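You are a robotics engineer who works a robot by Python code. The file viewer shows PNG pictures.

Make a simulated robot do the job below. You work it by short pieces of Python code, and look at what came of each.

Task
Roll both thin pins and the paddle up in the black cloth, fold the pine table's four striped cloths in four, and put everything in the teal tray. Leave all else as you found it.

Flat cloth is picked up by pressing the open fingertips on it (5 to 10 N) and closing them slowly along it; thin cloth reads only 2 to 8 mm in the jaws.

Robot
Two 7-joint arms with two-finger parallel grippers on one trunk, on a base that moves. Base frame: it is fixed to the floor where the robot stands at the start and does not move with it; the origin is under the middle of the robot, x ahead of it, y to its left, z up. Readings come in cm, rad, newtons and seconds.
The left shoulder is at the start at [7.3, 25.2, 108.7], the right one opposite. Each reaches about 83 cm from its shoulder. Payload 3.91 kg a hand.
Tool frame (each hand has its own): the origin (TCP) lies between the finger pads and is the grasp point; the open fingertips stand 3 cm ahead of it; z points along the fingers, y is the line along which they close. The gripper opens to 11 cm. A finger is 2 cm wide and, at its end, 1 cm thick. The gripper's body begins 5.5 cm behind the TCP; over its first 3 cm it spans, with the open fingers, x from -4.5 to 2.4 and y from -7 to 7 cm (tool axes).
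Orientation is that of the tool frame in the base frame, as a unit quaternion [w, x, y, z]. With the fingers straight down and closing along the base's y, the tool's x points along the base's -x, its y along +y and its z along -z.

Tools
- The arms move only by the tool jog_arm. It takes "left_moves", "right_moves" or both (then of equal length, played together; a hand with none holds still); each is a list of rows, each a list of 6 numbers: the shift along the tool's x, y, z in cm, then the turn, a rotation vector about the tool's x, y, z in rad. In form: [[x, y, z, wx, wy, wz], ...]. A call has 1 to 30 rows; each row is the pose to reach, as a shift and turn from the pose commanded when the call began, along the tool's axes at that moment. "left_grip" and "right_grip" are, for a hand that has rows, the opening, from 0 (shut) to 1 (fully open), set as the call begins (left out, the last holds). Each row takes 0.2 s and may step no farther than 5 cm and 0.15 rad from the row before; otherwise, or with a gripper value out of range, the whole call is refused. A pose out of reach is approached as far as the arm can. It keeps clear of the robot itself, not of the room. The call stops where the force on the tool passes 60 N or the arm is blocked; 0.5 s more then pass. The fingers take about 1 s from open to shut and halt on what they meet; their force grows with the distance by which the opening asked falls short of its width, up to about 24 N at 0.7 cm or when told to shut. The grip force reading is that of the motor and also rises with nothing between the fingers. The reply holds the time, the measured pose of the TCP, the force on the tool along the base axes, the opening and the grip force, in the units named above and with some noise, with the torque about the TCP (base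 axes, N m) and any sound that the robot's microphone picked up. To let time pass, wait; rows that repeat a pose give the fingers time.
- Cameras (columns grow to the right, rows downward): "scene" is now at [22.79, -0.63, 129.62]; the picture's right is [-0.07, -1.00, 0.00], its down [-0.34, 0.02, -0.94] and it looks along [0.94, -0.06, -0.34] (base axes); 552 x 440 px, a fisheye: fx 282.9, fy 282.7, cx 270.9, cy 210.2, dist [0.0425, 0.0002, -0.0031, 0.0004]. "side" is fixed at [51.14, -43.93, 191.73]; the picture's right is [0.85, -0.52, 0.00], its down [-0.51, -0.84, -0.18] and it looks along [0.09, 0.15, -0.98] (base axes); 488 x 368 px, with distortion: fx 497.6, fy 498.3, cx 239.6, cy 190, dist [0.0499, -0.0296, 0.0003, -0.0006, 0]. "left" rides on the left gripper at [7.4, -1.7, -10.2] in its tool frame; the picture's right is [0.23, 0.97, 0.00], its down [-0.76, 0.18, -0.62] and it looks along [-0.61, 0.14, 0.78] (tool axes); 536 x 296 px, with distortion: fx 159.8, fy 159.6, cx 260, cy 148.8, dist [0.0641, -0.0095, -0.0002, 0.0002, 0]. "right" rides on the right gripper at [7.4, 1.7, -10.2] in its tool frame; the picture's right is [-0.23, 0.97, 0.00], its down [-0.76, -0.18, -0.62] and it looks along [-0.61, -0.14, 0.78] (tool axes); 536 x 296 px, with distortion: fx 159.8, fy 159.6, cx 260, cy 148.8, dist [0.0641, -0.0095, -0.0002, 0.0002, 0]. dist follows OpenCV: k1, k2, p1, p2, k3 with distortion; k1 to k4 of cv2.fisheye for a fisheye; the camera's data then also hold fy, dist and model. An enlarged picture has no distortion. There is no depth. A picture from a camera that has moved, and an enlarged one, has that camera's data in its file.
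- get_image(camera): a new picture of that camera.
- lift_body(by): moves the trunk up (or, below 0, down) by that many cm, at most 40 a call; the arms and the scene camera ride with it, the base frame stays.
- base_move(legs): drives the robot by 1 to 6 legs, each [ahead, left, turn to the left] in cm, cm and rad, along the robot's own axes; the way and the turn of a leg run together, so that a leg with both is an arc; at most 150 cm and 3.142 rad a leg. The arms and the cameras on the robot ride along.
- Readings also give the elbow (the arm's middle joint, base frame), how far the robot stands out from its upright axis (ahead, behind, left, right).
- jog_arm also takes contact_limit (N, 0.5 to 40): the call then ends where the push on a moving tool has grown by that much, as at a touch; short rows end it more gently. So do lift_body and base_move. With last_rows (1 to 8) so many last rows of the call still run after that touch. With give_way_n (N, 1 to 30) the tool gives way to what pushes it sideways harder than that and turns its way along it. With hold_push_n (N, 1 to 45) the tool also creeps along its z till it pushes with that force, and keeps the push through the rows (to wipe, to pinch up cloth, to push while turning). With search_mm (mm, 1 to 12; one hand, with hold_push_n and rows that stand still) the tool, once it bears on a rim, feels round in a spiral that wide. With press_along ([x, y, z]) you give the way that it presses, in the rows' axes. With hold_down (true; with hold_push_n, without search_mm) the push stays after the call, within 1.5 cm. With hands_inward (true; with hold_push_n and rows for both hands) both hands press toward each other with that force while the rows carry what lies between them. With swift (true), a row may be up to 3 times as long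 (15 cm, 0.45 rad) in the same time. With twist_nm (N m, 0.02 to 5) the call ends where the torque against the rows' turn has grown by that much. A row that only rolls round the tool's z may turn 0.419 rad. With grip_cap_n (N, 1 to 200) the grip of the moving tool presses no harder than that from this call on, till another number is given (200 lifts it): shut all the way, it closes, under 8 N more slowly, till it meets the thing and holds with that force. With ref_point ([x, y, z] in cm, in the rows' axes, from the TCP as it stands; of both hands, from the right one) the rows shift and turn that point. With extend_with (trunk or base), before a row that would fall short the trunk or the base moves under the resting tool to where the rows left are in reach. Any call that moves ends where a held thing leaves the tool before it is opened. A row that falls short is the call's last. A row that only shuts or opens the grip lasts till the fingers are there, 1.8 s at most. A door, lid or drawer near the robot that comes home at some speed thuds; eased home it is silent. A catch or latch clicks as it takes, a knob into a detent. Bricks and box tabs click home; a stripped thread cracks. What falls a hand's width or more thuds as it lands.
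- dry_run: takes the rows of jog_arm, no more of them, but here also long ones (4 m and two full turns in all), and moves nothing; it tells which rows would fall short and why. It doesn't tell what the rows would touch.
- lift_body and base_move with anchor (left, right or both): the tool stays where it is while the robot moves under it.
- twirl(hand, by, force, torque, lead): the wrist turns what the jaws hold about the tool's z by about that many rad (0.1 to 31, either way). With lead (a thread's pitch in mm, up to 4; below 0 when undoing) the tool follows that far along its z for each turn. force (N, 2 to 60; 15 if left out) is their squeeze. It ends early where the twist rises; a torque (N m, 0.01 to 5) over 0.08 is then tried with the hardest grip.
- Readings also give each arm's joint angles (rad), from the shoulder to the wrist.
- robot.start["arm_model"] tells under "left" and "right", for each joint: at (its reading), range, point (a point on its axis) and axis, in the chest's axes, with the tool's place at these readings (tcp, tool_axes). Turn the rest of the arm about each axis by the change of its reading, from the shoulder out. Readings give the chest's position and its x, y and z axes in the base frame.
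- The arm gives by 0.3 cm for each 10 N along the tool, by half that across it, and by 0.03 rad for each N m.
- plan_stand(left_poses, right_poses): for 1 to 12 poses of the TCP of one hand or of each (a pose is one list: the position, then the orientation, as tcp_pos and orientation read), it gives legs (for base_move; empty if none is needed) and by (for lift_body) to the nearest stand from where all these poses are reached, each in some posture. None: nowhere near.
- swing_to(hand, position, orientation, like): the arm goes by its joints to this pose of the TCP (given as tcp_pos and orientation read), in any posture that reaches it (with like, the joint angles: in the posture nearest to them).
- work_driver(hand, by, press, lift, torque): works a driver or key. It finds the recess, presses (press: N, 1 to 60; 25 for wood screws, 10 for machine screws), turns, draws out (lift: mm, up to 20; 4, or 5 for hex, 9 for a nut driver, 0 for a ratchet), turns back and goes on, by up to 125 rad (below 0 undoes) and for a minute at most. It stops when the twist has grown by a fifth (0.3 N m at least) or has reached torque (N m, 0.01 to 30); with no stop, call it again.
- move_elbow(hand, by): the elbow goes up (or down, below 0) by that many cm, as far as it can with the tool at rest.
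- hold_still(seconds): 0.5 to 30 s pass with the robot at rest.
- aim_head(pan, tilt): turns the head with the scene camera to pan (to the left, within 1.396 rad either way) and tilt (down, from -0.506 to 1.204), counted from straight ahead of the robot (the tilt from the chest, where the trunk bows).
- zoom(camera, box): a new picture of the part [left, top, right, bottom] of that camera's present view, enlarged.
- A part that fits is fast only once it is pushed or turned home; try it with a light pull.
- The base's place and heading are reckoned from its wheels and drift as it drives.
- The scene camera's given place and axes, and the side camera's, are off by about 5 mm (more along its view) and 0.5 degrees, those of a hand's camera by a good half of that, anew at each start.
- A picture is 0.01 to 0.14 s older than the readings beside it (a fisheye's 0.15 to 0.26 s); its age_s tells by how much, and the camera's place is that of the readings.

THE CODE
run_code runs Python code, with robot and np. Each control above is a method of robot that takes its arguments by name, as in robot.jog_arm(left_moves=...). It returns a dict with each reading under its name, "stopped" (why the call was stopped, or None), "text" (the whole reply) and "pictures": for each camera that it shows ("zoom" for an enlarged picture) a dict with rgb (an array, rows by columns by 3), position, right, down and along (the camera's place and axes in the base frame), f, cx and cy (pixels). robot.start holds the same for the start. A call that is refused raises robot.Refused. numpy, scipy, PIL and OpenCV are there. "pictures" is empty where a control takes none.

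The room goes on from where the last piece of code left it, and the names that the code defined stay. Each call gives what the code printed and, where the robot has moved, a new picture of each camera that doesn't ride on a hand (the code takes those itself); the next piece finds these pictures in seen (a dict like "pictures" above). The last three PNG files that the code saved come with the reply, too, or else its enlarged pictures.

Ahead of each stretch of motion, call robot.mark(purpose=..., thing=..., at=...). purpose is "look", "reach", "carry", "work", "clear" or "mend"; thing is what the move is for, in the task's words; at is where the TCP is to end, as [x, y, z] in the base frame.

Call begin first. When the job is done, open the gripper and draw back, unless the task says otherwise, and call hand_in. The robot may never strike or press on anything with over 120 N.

Request:
begin()

```text
The code runs in /workdir/runs/start0.
time: 0.0
left_tcp_pos: [36.72, -2.97, 128.5]
left_orientation: [-0.003, 0.0, 1.0, 0.004]
left_wrist_force: [0.0, 0.0, 0.0]
left_moment: [0.0, 0.0, 0.0]
left_width: 11.01
left_grip_force: 0.0
left_joint angles: [2.894, 0.03, -1.356, 1.189, 2.29, -2.014, 1.417]
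left_elbow: [30.41, 23.18, 132.67]
right_tcp_pos: [25.98, -34.31, 131.16]
right_orientation: [0.005, -0.001, 1.0, 0.0]
right_wrist_force: [0.0, 0.0, 0.0]
right_moment: [0.0, 0.0, 0.0]
right_width: 11.01
right_grip_force: 0.0
right_joint angles: [0.857, 2.45, 0.438, 1.721, -0.48, 2.002, -2.663]
right_elbow: [1.5, -45.4, 134.59]
trunk travel left (down, up): [-35.1, 16.4]
robot x, y, heading: [0.12, 0.11, -0.003]
stands out: [41.0, 31.0, 31.0, 53.0]
chest position: [5.58, -0.01, 109.69]
chest axes: [[0.8598, 0.0, -0.5106], [0.0, 1.0, 0.0], [0.5106, 0.0, 0.8598]]
head pan, tilt: [-0.066, 0.351]
at 0 s; pictures: scene, side
```

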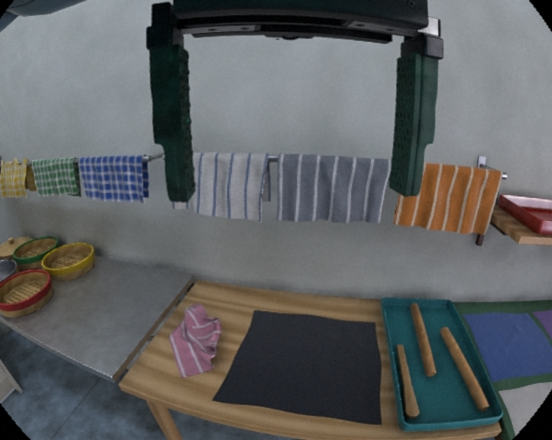

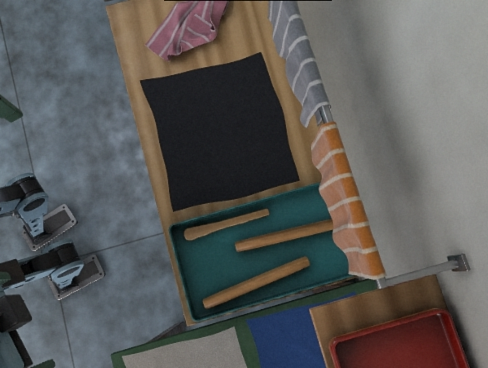

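```python
import json, time
print({k:(v if k not in('pictures','arm_model','text') else '...') for k,v in robot.start.items()})
print(robot.start['arm_model'])
for k,p in robot.start['pictures'].items():
    print(k,{a:(b if a!='rgb' else b.shape) for a,b in p.items()})
from PIL import Image
def save(p,name,s=1):
    im=Image.fromarray(p['rgb'] if isinstance(p,dict) else p)
    if s!=1: im=im.resize((int(im.width*s),int(im.height*s)),Image.LANCZOS)
    im.save(name)
r=robot.get_image(camera='scene'); save(r['pictures']['scene'],'a.png',2)
r=robot.get_image(camera='side'); save(r['pictures']['side'],'b.png',2)
r=robot.zoom(camera='side',box=[150,160,400,350]); print({a:(b if a!='rgb' else b.shape) for a,b in r['pictures']['zoom'].items()}); save(r['pictures']['zoom'],'c.png')
```

```text
{'stopped': None, 'text': '...', 'time': 0.0, 'left_tcp_pos': [36.72, -2.97, 128.5], 'left_orientation': [-0.003, 0.0, 1.0, 0.004], 'left_wrist_force': [0.0, 0.0, 0.0], 'left_moment': [0.0, 0.0, 0.0], 'left_width': 11.01, 'left_grip_force': 0.0, 'left_joint angles': [2.894, 0.03, -1.356, 1.189, 2.29, -2.014, 1.417], 'left_elbow': [30.41, 23.18, 132.67], 'right_tcp_pos': [25.98, -34.31, 131.16], 'right_orientation': [0.005, -0.001, 1.0, 0.0], 'right_wrist_force': [0.0, 0.0, 0.0], 'right_moment': [0.0, 0.0, 0.0], 'right_width': 11.01, 'right_grip_force': 0.0, 'right_joint angles': [0.857, 2.45, 0.438, 1.721, -0.48, 2.002, -2.663], 'right_elbow': [1.5, -45.4, 134.59], 'trunk travel left (down, up)': [-35.1, 16.4], 'robot x, y, heading': [0.12, 0.11, -0.003], 'stands out': [41.0, 31.0, 31.0, 53.0], 'chest position': [5.58, -0.01, 109.69], 'chest axes': [[0.8598, 0.0, -0.5106], [0.0, 1.0, 0.0], [0.5106, 0.0, 0.8598]], 'head pan, tilt': [-0.066, 0.351], 'pictures': '...', 'arm_model': '...'}
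{'left': {'at': [2.89445, 0.02932, -1.3556, 1.18927, 2.289, -2.01394, 1.41703], 'range': [[-1.15192, 2.96706], [-0.40143, 2.56563], [-2.56563, 2.56563], [0.03491, 2.51327], [-2.86234, 2.86234], [-2.00713, 2.00713], [-3.00197, 3.00197]], 'point': [[2.0, 18.2, 0.0], [2.0, 25.2, 0.0], [4.44, 25.49, 9.68], [9.54, 23.25, 32.5], [9.51, 15.62, 39.38], [7.53, -3.09, 48.47], [10.32, -3.05, 43.73]], 'axis': [[0.0, -1.0, 0.0], [-0.9696, 0.0, 0.2446], [-0.2445, -0.0294, -0.9692], [0.9488, -0.2135, -0.2329], [0.0947, 0.8954, -0.4352], [-0.8513, -0.1538, -0.5016], [-0.5068, -0.0063, 0.8621]], 'slides': [False, False, False, False, False, False, False], 'tcp': [17.16, -2.97, 32.09], 'tool_axes': [[-0.8621, -0.0006, -0.5068], [-0.0037, 1.0, 0.0051], [0.5068, 0.0063, -0.8621]]}, 'right': {'at': [0.85696, 2.45009, 0.43878, 1.72107, -0.48031, 2.00259, -2.66372], 'range': [[-1.15192, 2.96706], [-0.40143, 2.56563], [-2.56563, 2.56563], [0.03491, 2.51327], [-2.86234, 2.86234], [-2.00713, 2.00713], [-3.00197, 3.00197]], 'point': [[2.0, -18.2, 0.0], [2.0, -25.2, 0.0], [-3.81, -31.57, 5.04], [-16.21, -45.44, 19.37], [-13.14, -43.07, 28.89], [-3.3, -34.32, 45.11], [-0.44, -34.31, 40.41]], 'axis': [[0.0, -1.0, 0.0], [-0.6548, 0.0, -0.7558], [-0.5822, -0.6377, 0.5044], [-0.7145, 0.6973, 0.0569], [0.4708, 0.419, 0.7764], [-0.3946, 0.8871, -0.2394], [0.5196, 0.0005, -0.8544]], 'slides': [False, False, False, False, False, False, False], 'tcp': [6.57, -34.31, 28.87], 'tool_axes': [[-0.8544, -0.0018, -0.5196], [-0.0018, 1.0, -0.0005], [0.5196, 0.0005, -0.8544]]}}
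scene {'position': array([ 22.79,  -0.63, 129.62]), 'right': array([-0.0655, -0.9979,  0.    ]), 'down': array([-0.3422,  0.0225, -0.9394]), 'along': array([ 0.9374, -0.0615, -0.3429]), 'f': 282.9, 'cx': 270.9, 'cy': 210.2, 'fy': 282.7, 'dist': array([ 0.0425,  0.0002, -0.0031,  0.0004]), 'model': 'fisheye', 'age_s': 0.181, 'rgb': (440, 552, 3)}
right {'position': array([ 18.51, -32.58, 141.36]), 'right': array([0.2252, 0.9743, 0.0027]), 'down': array([ 0.7556, -0.1764,  0.6308]), 'along': array([ 0.6151, -0.14  , -0.7759]), 'f': 159.8, 'cx': 260.0, 'cy': 148.8, 'fy': 159.6, 'dist': array([ 0.0641, -0.0095, -0.0002,  0.0002,  0.    ]), 'model': 'radial', 'age_s': 0.118, 'rgb': (296, 536, 3)}
left {'position': array([ 29.35,  -4.77, 138.82]), 'right': array([-0.2278,  0.9737,  0.0073]), 'down': array([0.7643, 0.1742, 0.6209]), 'along': array([ 0.6033,  0.147 , -0.7839]), 'f': 159.8, 'cx': 260.0, 'cy': 148.8, 'fy': 159.6, 'dist': array([ 0.0641, -0.0095, -0.0002,  0.0002,  0.    ]), 'model': 'radial', 'age_s': 0.117, 'rgb': (296, 536, 3)}
side {'position': array([ 51.14, -43.93, 191.73]), 'right': array([ 0.8532, -0.5216,  0.    ]), 'down': array([-0.5131, -0.8392, -0.1802]), 'along': array([ 0.094 ,  0.1537, -0.9836]), 'f': 497.6, 'cx': 239.6, 'cy': 190.0, 'fy': 498.3, 'dist': array([ 0.0499, -0.0296,  0.0003, -0.0006,  0.    ]), 'model': 'radial', 'age_s': 0.129, 'rgb': (368, 488, 3)}
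{'position': array([ 51.14, -43.93, 191.73]), 'right': array([ 0.8532, -0.5216,  0.    ]), 'down': array([-0.5131, -0.8392, -0.1802]), 'along': array([ 0.094 ,  0.1537, -0.9836]), 'f': 974.9, 'cx': 175.0, 'cy': 59.8, 'age_s': 0.129, 'rgb': (372, 488, 3)}
at 0 s; pictures: a.png, b.png, c.png
```

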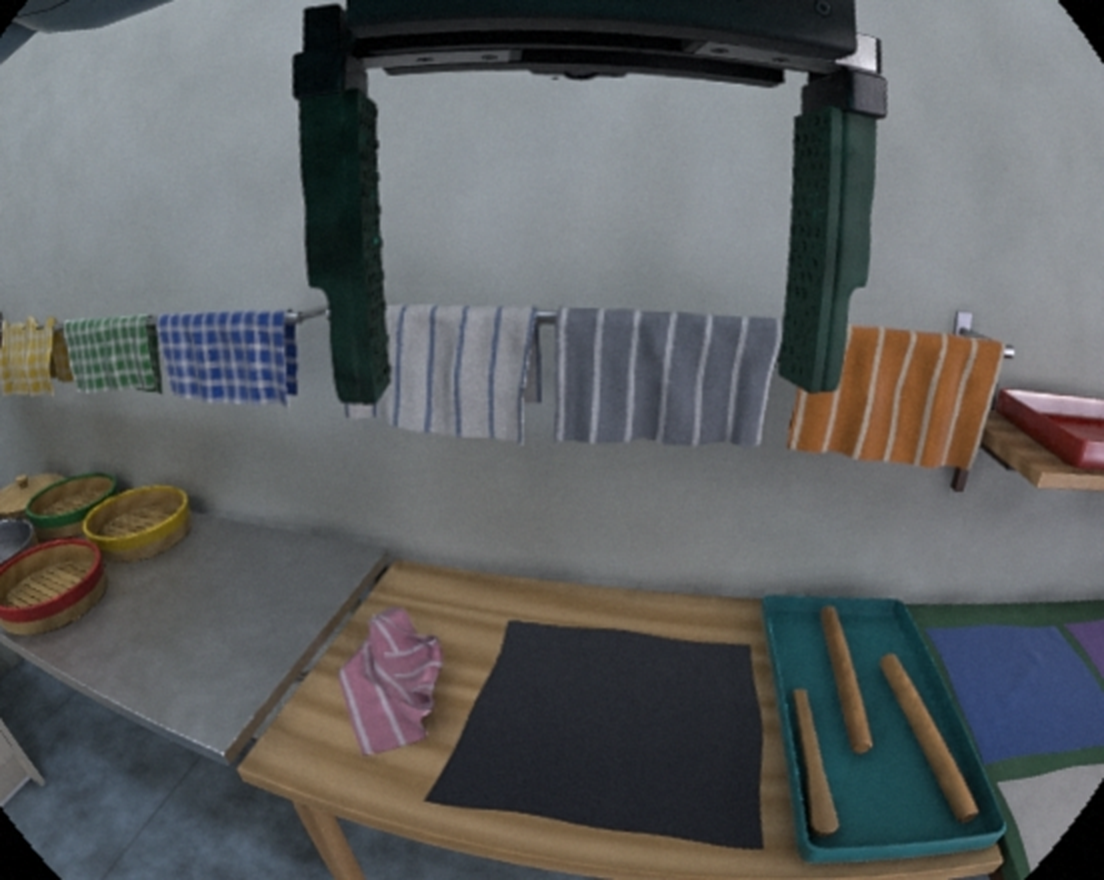

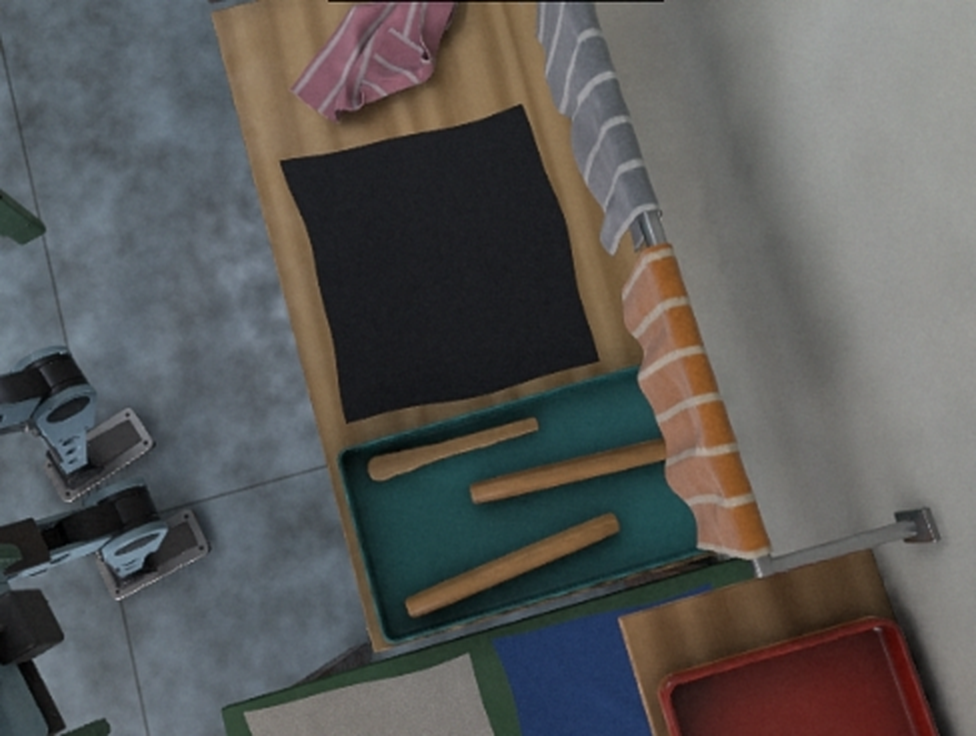

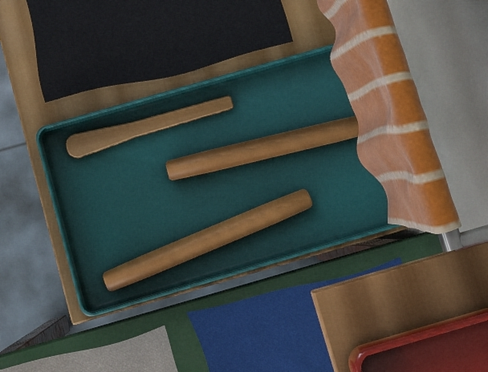

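```python
import cv2
from scipy.spatial.transform import Rotation as Rot
def ray(p,u,v):
    fx=p['f']; fy=p.get('fy',fx)
    K=np.array([[fx,0,p['cx']],[0,fy,p['cy']],[0,0,1.]])
    pt=np.array([[[u,v]]],float)
    m=p.get('model')
    if m=='fisheye':
        xd=(u-p['cx'])/fx; yd=(v-p['cy'])/fy
        td=np.hypot(xd,yd); k=p['dist']; t=td
        for i in range(30):
            t=t-(t*(1+k[0]*t**2+k[1]*t**4+k[2]*t**6+k[3]*t**8)-td)/(1+3*k[0]*t**2+5*k[1]*t**4+7*k[2]*t**6+9*k[3]*t**8)
        s=np.sin(t)/max(td,1e-9)
        d=np.array([xd*s,yd*s,np.cos(t)])
    elif m is not None and 'dist' in p:
        q=cv2.undistortPointsIter(pt,K,np.array(p['dist'],float),None,None,(3,100,1e-9))[0,0]; d=np.array([q[0],q[1],1])
    else:
        d=np.array([(u-p['cx'])/fx,(v-p['cy'])/fy,1])
    w=d[0]*np.array(p['right'])+d[1]*np.array(p['down'])+d[2]*np.array(p['along'])
    return np.array(p['position'],float),w/np.linalg.norm(w)
def onz(p,u,v,z):
    o,d=ray(p,u,v); return o+d*(z-o[2])/d[2]
def onx(p,u,v,x):
    o,d=ray(p,u,v); return o+d*(x-o[0])/d[0]
def tri(*obs):
    A=np.zeros((3,3));b=np.zeros(3);rs=[]
    for p,u,v in obs:
        o,d=ray(p,u,v);M=np.eye(3)-np.outer(d,d);A+=M;b+=M@o;rs.append((o,M))
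    X=np.linalg.solve(A,b)
    return X.round(2),[round(float(np.linalg.norm(M@(X-o))),2) for o,M in rs]
def proj(p,X):
    X=np.asarray(X,float); sh=X.shape[:-1]; X=X.reshape(-1,3)-np.array(p['position'])
    c=np.stack([X@np.array(p['right']),X@np.array(p['down']),X@np.array(p['along'])],1)
    fx=p['f']; fy=p.get('fy',fx); m=p.get('model')
    if m=='fisheye':
        r=np.hypot(c[:,0],c[:,1]); t=np.arctan2(r,c[:,2]);k=p['dist']
        td=t*(1+k[0]*t**2+k[1]*t**4+k[2]*t**6+k[3]*t**8)
        x=c[:,0]/np.maximum(r,1e-9)*td;y=c[:,1]/np.maximum(r,1e-9)*td
    else:
        z=np.where(c[:,2]>1e-3,c[:,2],np.nan)
        x=c[:,0]/z;y=c[:,1]/z
        if m is not None and 'dist' in p:
            k1,k2,p1,p2,k3=p['dist'];r2=x*x+y*y;g=1+k1*r2+k2*r2**2+k3*r2**3
            bad=r2>4.5
            x,y=x*g+2*p1*x*y+p2*(r2+2*x*x),y*g+p1*(r2+2*y*y)+2*p2*x*y
            x=np.where(bad,np.nan,x)
    return np.stack([x*fx+p['cx'],y*fy+p['cy']],1).reshape(sh+(2,))
def ortho(p,z,xr=(35,100),yr=(-60,55),s=9,grid=True,gamma=1.0):
    # top view: up = +x, left = +y
    xs=np.arange(xr[1],xr[0],-1/s); ys=np.arange(yr[1],yr[0],-1/s)
    Y,X=np.meshgrid(ys,xs); P=np.stack([X,Y,np.full_like(X,z)],-1)
    uv=np.nan_to_num(proj(p,P),nan=-1).astype(np.float32)
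    im=cv2.remap(p['rgb'],uv[...,0],uv[...,1],cv2.INTER_CUBIC)
    if gamma!=1: im=(255*(im/255.)**gamma).astype(np.uint8)
    im=np.ascontiguousarray(im)
    if grid:
        ov=im.copy()
        for x in range(int(np.ceil(xr[0]/5)*5),int(xr[1])+1,5):
            r=int(round((xr[1]-x)*s)); cv2.line(ov,(0,r),(im.shape[1],r),(255,255,0) if x%10==0 else (0,255,255),1)
        for y in range(int(np.ceil(yr[0]/5)*5),int(yr[1])+1,5):
            c=int(round((yr[1]-y)*s)); cv2.line(ov,(c,0),(c,im.shape[0]),(255,255,0) if y%10==0 else (0,255,255),1)
        im=cv2.addWeighted(ov,0.25,im,0.75,0)
        for x in range(int(np.ceil(xr[0]/5)*5),int(xr[1])+1,5):
            r=int(round((xr[1]-x)*s)); cv2.putText(im,str(x),(2,r-2),0,0.42,(255,255,255),1)
        for y in range(int(np.ceil(yr[0]/5)*5),int(yr[1])+1,5):
            c=int(round((yr[1]-y)*s)); cv2.putText(im,str(y),(c+2,12),0,0.42,(255,255,255),1)
    return im
def pic(c): return robot.get_image(camera=c)['pictures'][c]
def zoom(c,box): return robot.zoom(camera=c,box=[float(b) for b in box])['pictures']['zoom']
S0=pic('scene');D0=pic('side');L0=pic('left');R0=pic('right')
save(L0,'a.png',2);save(R0,'b.png',2)
for a,b in [((213,400),(140,80)),((254.5,310.5),(261.5,52.5)),((375,322.5),(299.5,180.5)),((381,423.5),(173,211)),((120,385.5),(106,8))]:
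    print(tri((S0,*a),(D0,*b)))
```

```text
(array([55.44,  8.91, 78.28]), [0.29, 0.29])
(array([8.433e+01, 4.000e-02, 7.771e+01]), [0.17, 0.17])
(array([ 74.99, -31.61,  78.23]), [0.08, 0.08])
(array([ 46.34, -22.5 ,  78.61]), [0.05, 0.05])
(array([57.68, 29.89, 77.56]), [0.26, 0.26])
at 0 s; pictures: a.png, b.png
```

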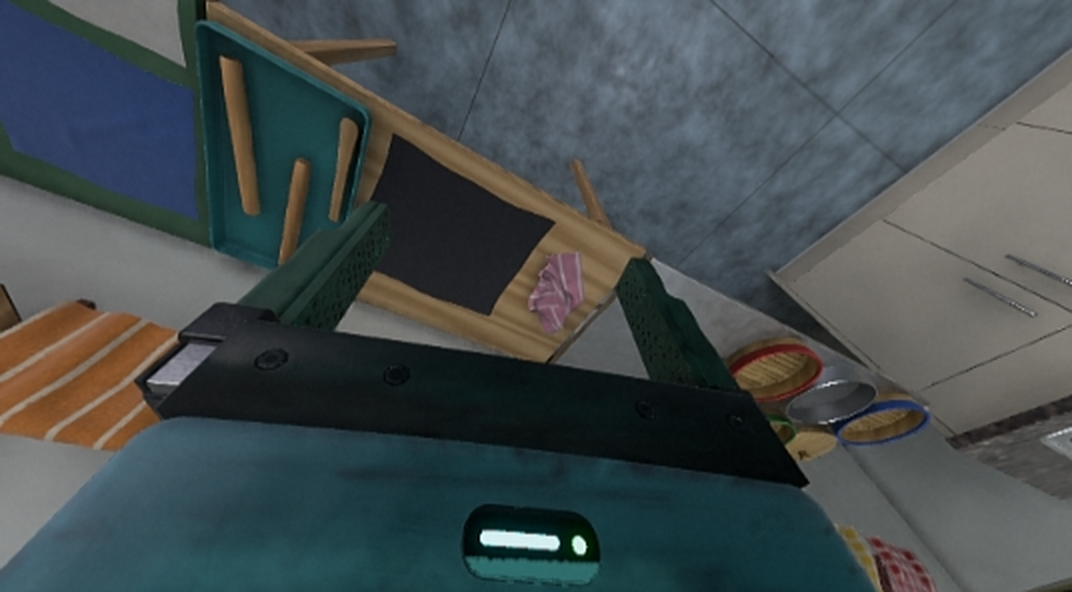

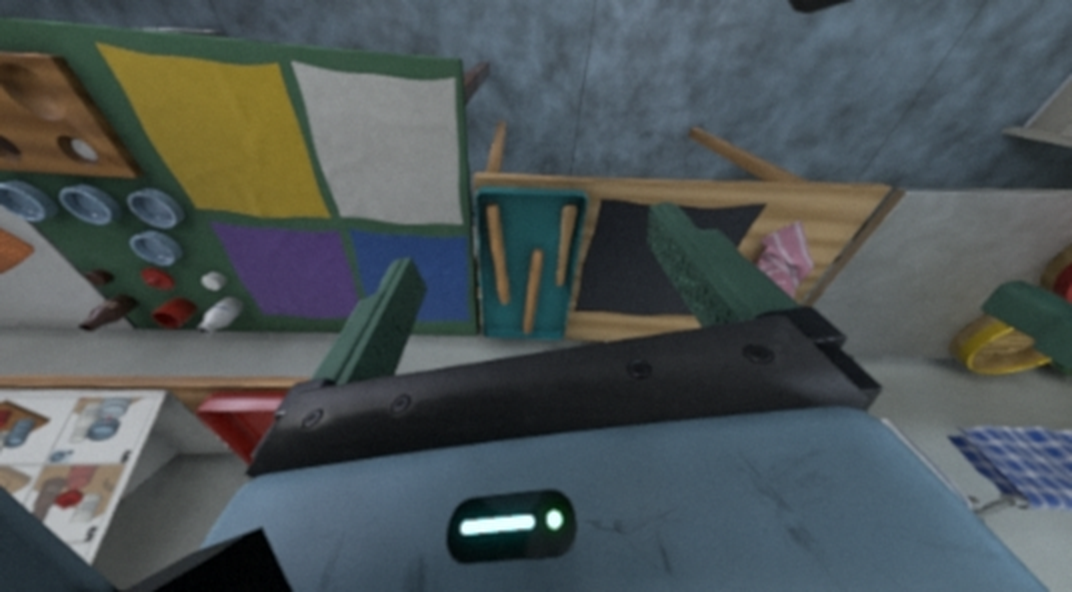

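```python
save(ortho(S0,78,(25,110),(-65,50),9),'a.png');save(ortho(D0,78,(25,110),(-65,50),9),'b.png')
z=zoom('scene',[130,120,330,250]);save(z,'c.png',2)
```

```text
at 0 s; pictures: a.png, b.png, c.png
```

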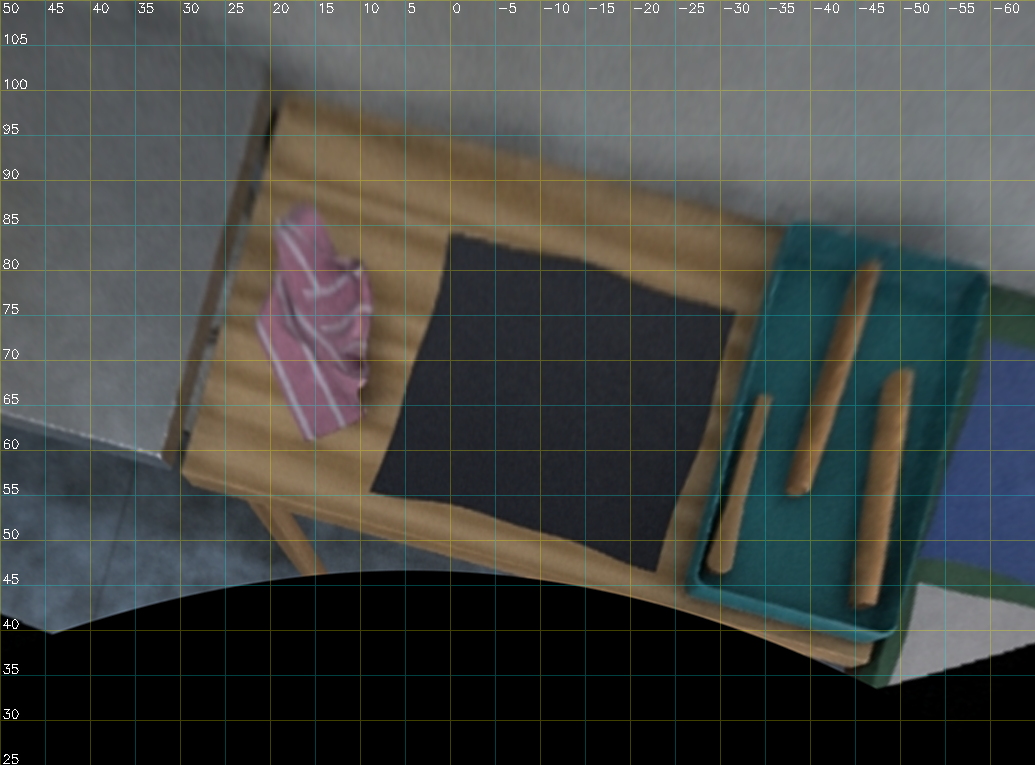

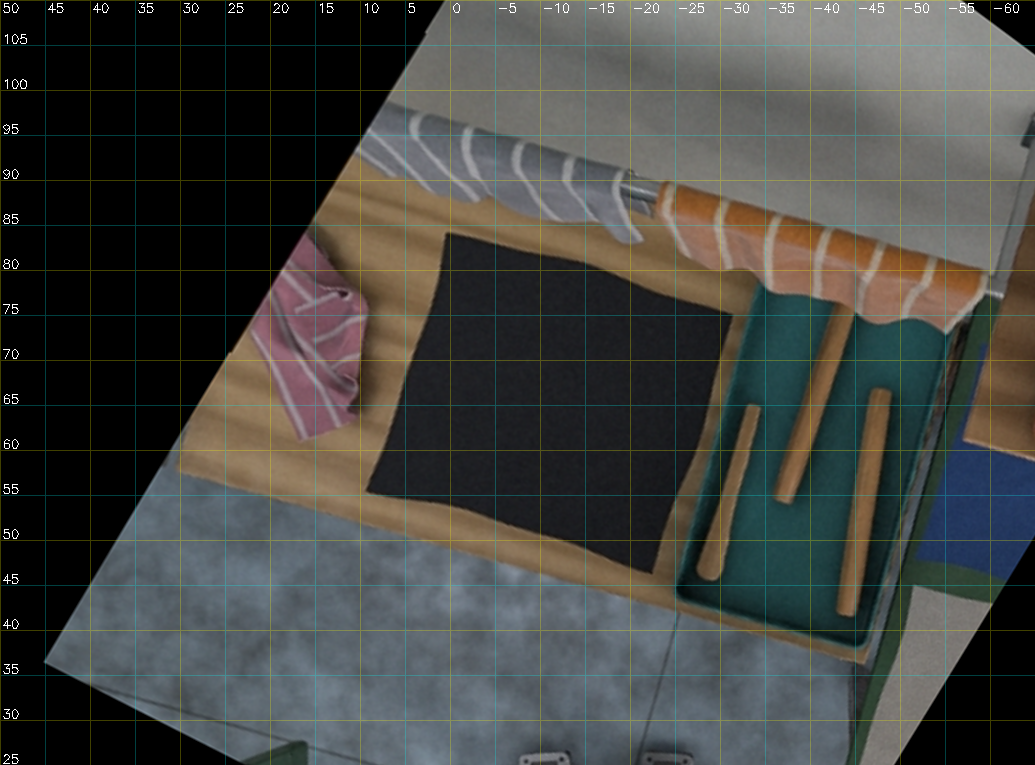

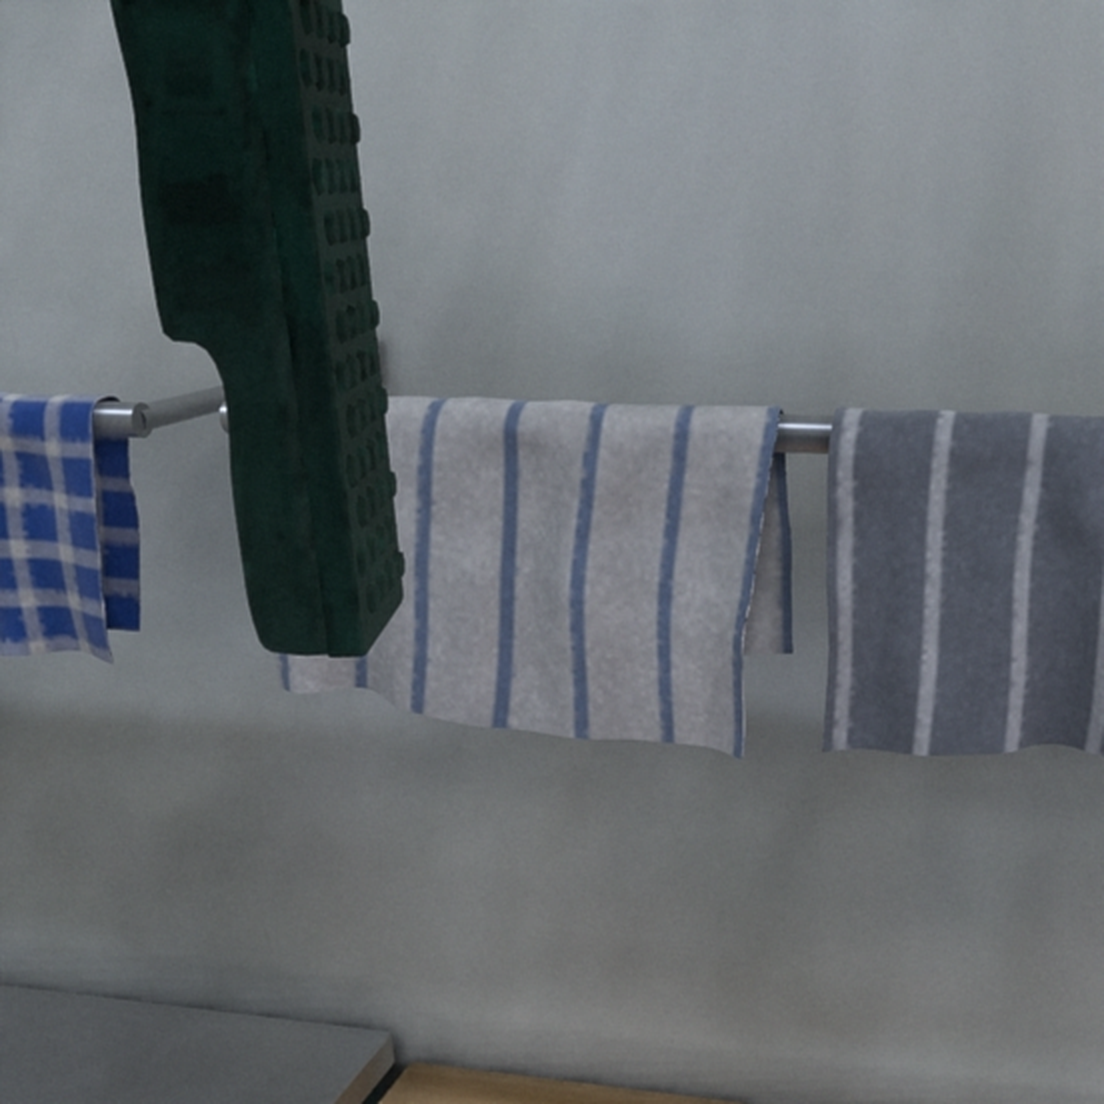

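```python
TH=np.radians(-15.6)
RT=Rot.from_euler('z',TH).as_matrix()   # table->base
def T2B(p): return np.asarray(p,float)@RT.T
def B2T(p): return np.asarray(p,float)@RT
def tp(p):
    q=dict(p)
    for k in('position','right','down','along'): q[k]=B2T(p[k])
    return q
def picT(c): return tp(pic(c))
def zoomT(c,box): return tp(zoom(c,box))
S=tp(S0);D=tp(D0)
save(ortho(S,78,(40,100),(-45,55),10),'a.png');save(ortho(D,78,(40,100),(-45,55),10),'b.png')
z1=zoomT('scene',[350,130,530,260]);save(z1,'c.png',2)
```

```text
at 0 s; pictures: a.png, b.png, c.png
```

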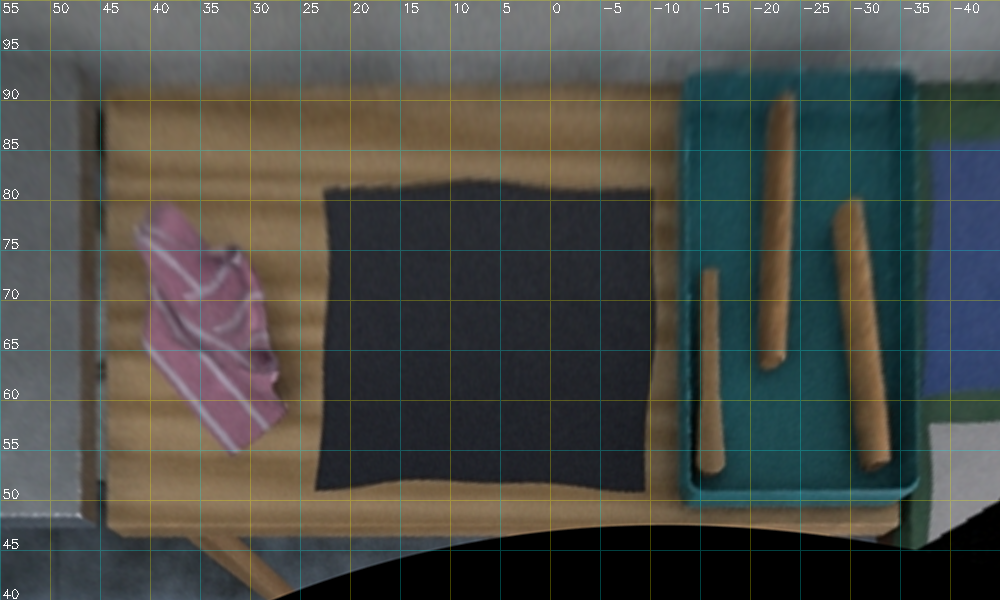

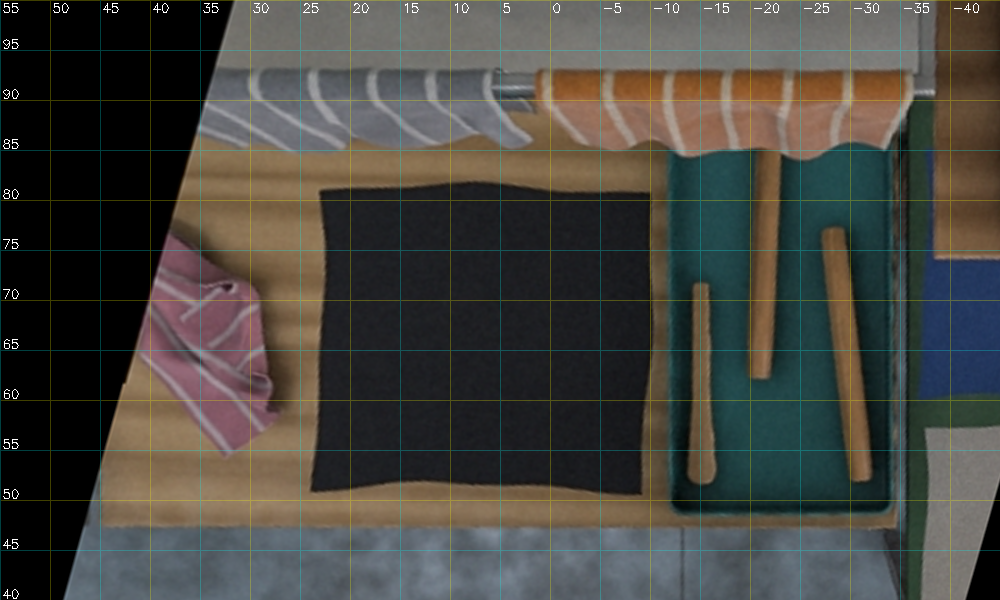

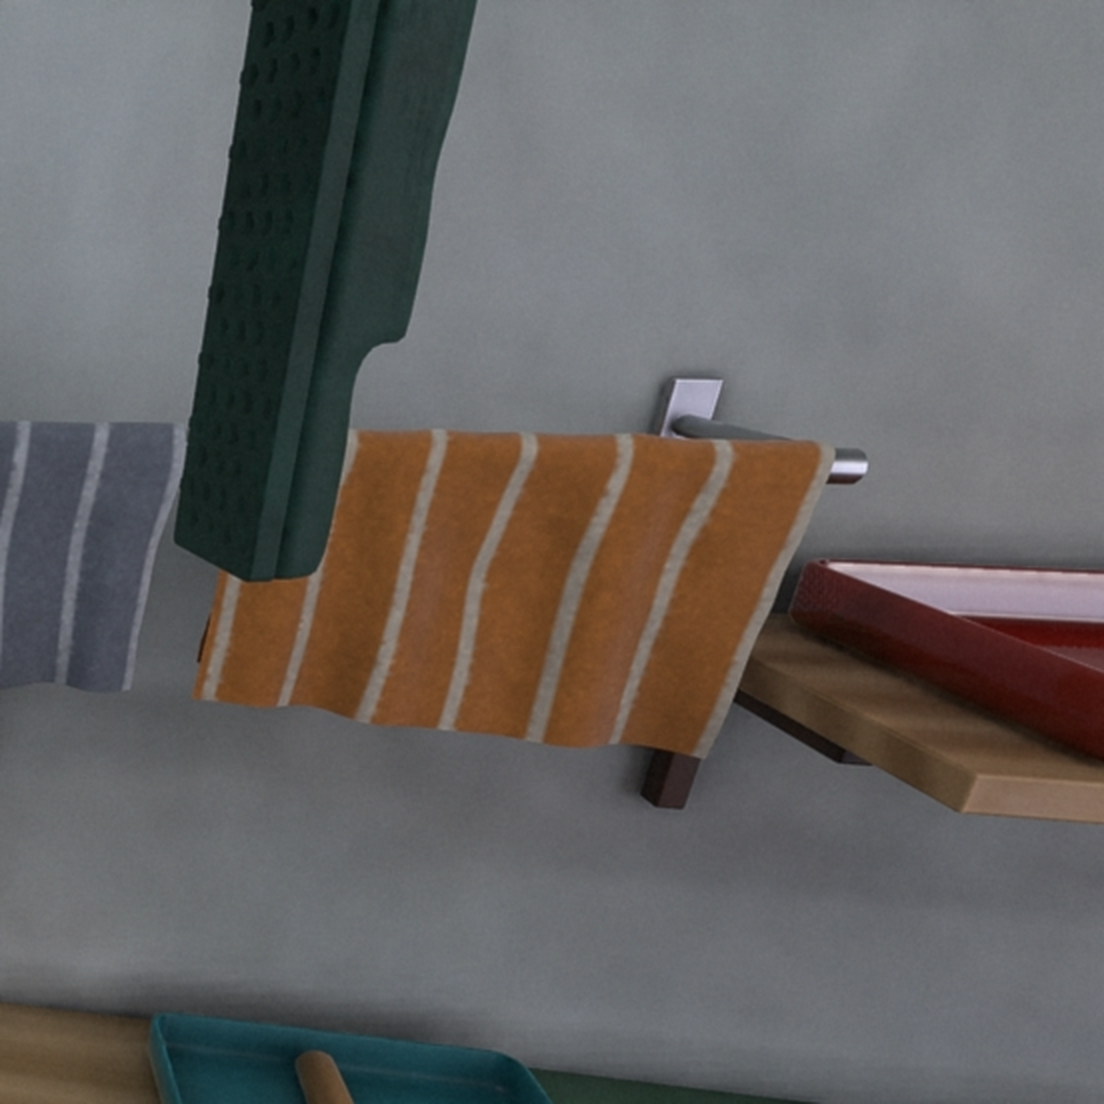

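```python
z2=zoomT('side',[290,190,488,330]);save(z2,'a.png',2)
z3=zoomT('side',[250,10,430,150]);save(z3,'b.png',2)
z4=zoomT('scene',[250,130,430,250]);save(z4,'c.png',2)
```

```text
at 0 s; pictures: a.png, b.png, c.png
```

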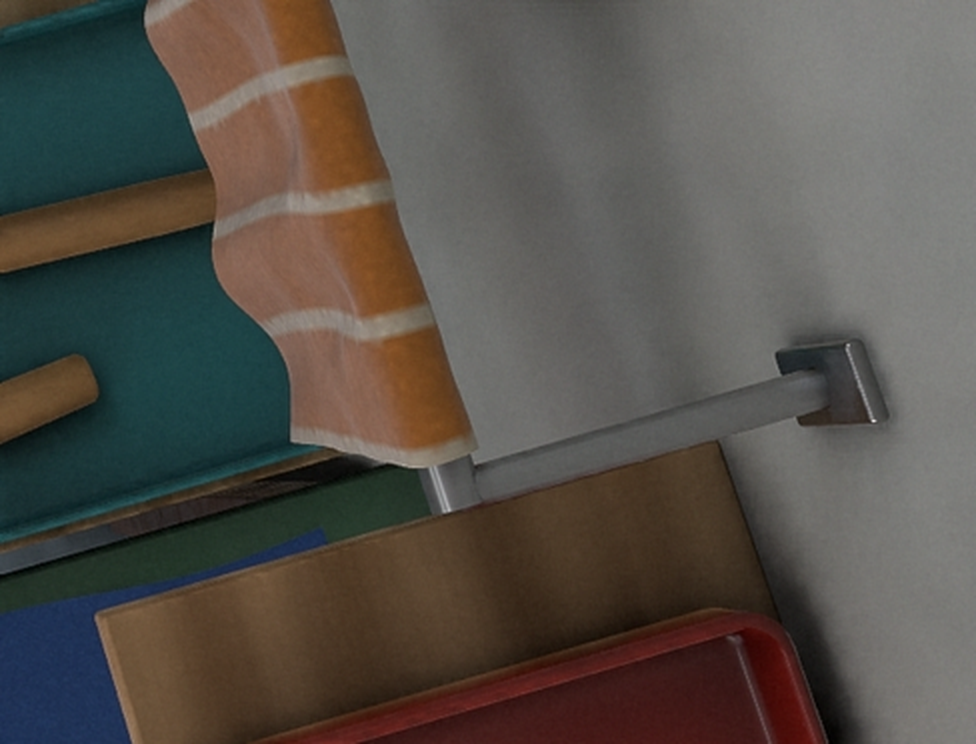

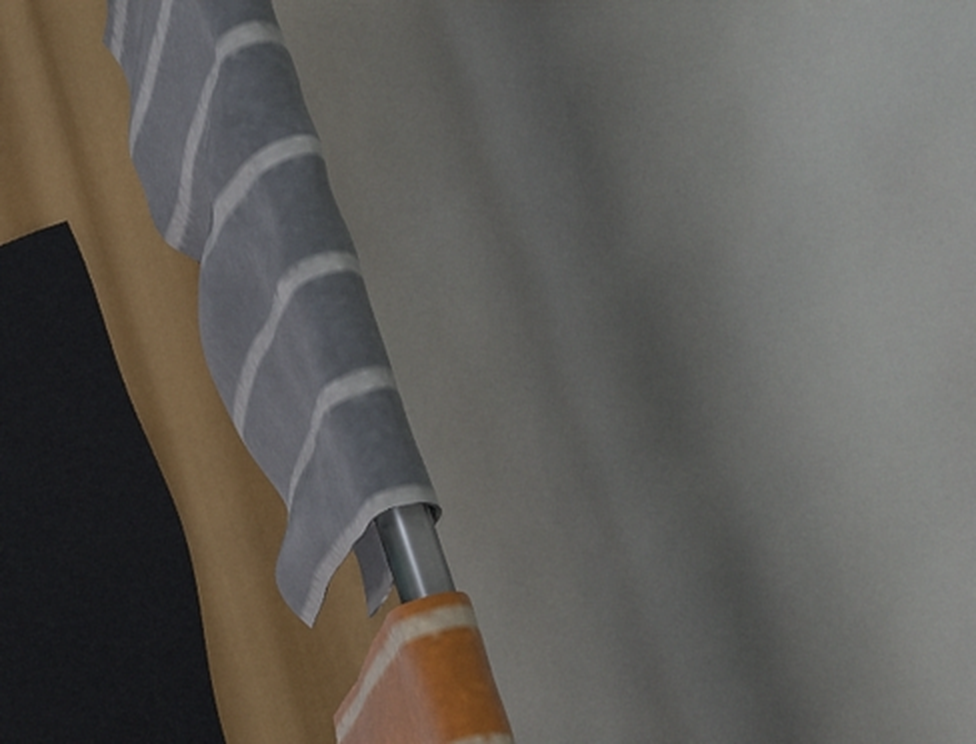

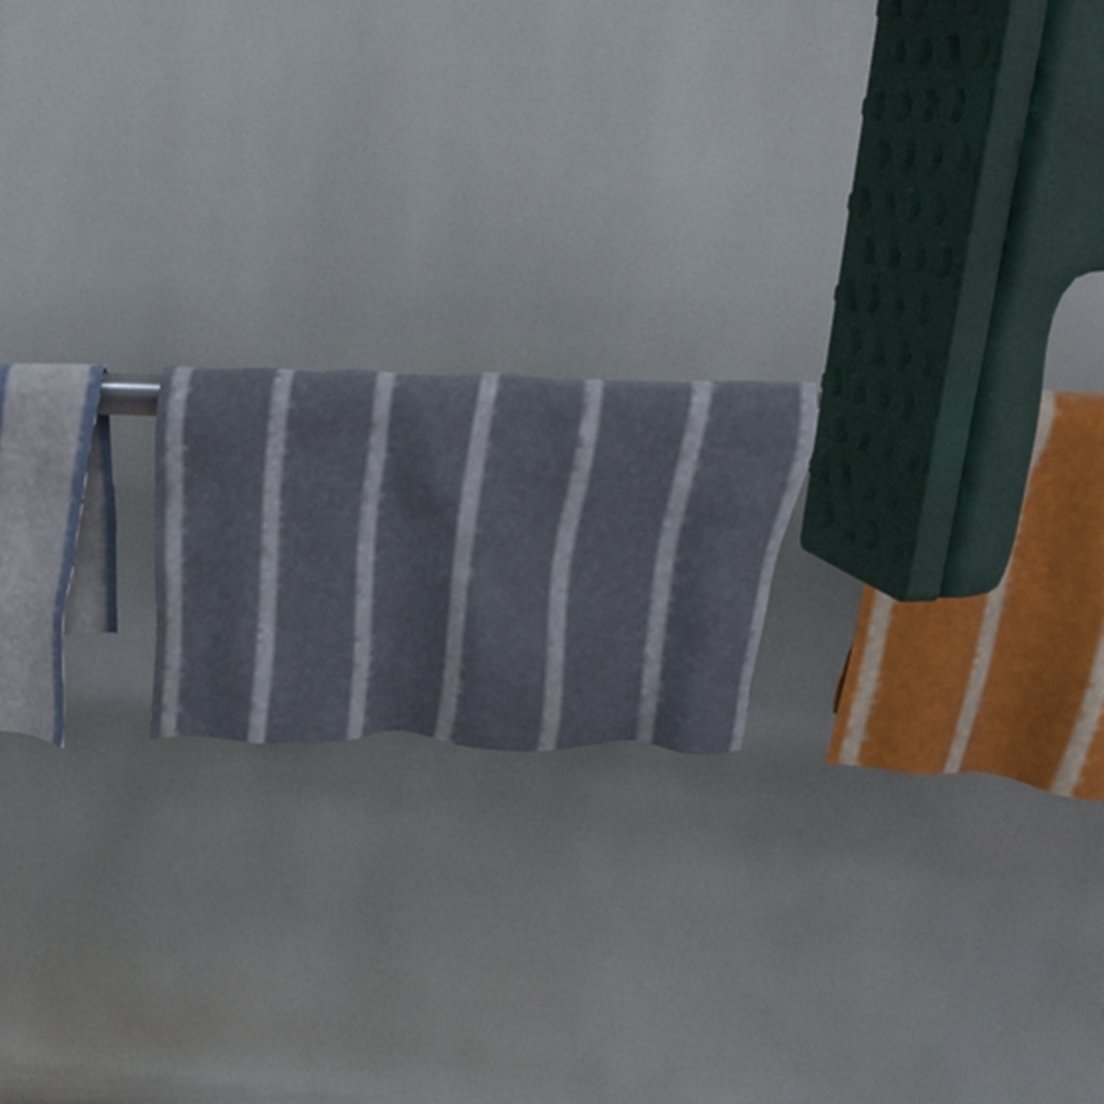

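```python
h=lambda p,u,v:(p,u/2,v/2)
print('orange BR',tri(h(z1,708,757),h(z2,291,441)))
print('rail end',tri(h(z1,864,466),h(z2,458,511)))
print('orange TR',tri(h(z1,828,443),h(z2,455,458)))
print('wall plate',tri(h(z1,682,427),h(z2,820,392)))
print('grey BR',tri(h(z4,742,751),h(z3,312,628)))
print('grey TR stripe',tri(h(z4,808,383),h(z3,410,494)))
print('grey stripe2 top',tri(h(z4,703,381),h(z3,368,377)))
print('grey stripe3 top',tri(h(z4,596,379),h(z3,332,261)))
print('shelf corner',tri(h(z1,977,774),h(z2,96,616)))
zw=tp(z)
for n,a in dict(wBR=h(zw,743,757),wTR=h(zw,780,410),wBL=h(zw,284,690),wback=h(zw,791,654),railL=h(zw,222,415),gBL=h(z4,151,738),gTL=h(z4,165,366),oBL=h(z4,828,764),oBR=h(z1,708,757),gBR=h(z4,742,751)).items():
    print(n,onx(*a,77).round(1),onx(*a,79).round(1))
z5=zoomT('side',[160,180,340,330]);save(z5,'a.png',2)
z6=zoomT('scene',[370,280,530,440]);save(z6,'b.png',2)
z7=zoomT('scene',[150,285,250,385]);save(z7,'c.png',2)
```

```text
orange BR (array([ 79.14, -32.38, 106.09]), [0.04, 0.04])
rail end (array([ 80.14, -34.98, 119.93]), [0.1, 0.1])
orange TR (array([ 80.29, -33.48, 120.85]), [0.09, 0.09])
wall plate (array([ 91.43, -34.46, 119.73]), [0.14, 0.14])
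grey BR (array([ 79.68,  -6.35, 107.12]), [0.11, 0.11])
grey TR stripe (array([ 80.48,  -6.93, 120.78]), [0.06, 0.06])
grey stripe2 top (array([ 80.38,  -3.37, 120.78]), [0.11, 0.11])
grey stripe3 top (array([ 80.46,   0.27, 120.72]), [0.11, 0.11])
shelf corner (array([ 70.63, -35.76, 109.77]), [0.01, 0.01])
wBR [ 77.   19.2 106.2] [ 79.   19.7 105.4]
wTR [ 77.   17.5 121. ] [ 79.   18.  120.7]
wBL [ 77.   40.6 107.7] [ 79.   41.9 106.9]
wback [ 77.   17.1 111. ] [ 79.   17.5 110.3]
railL [ 77.   41.8 120. ] [ 79.   43.2 119.7]
gBL [ 77.   15.7 106.8] [ 79.   16.1 106. ]
gTL [ 77.   15.3 121.2] [ 79.   15.6 120.9]
oBL [ 77.   -8.8 107.9] [ 79.   -9.4 107.1]
oBR [ 77. -31. 107.] [ 79.  -32.3 106.1]
gBR [ 77.   -5.9 108.1] [ 79.   -6.3 107.3]
at 0 s; pictures: a.png, b.png, c.png
```

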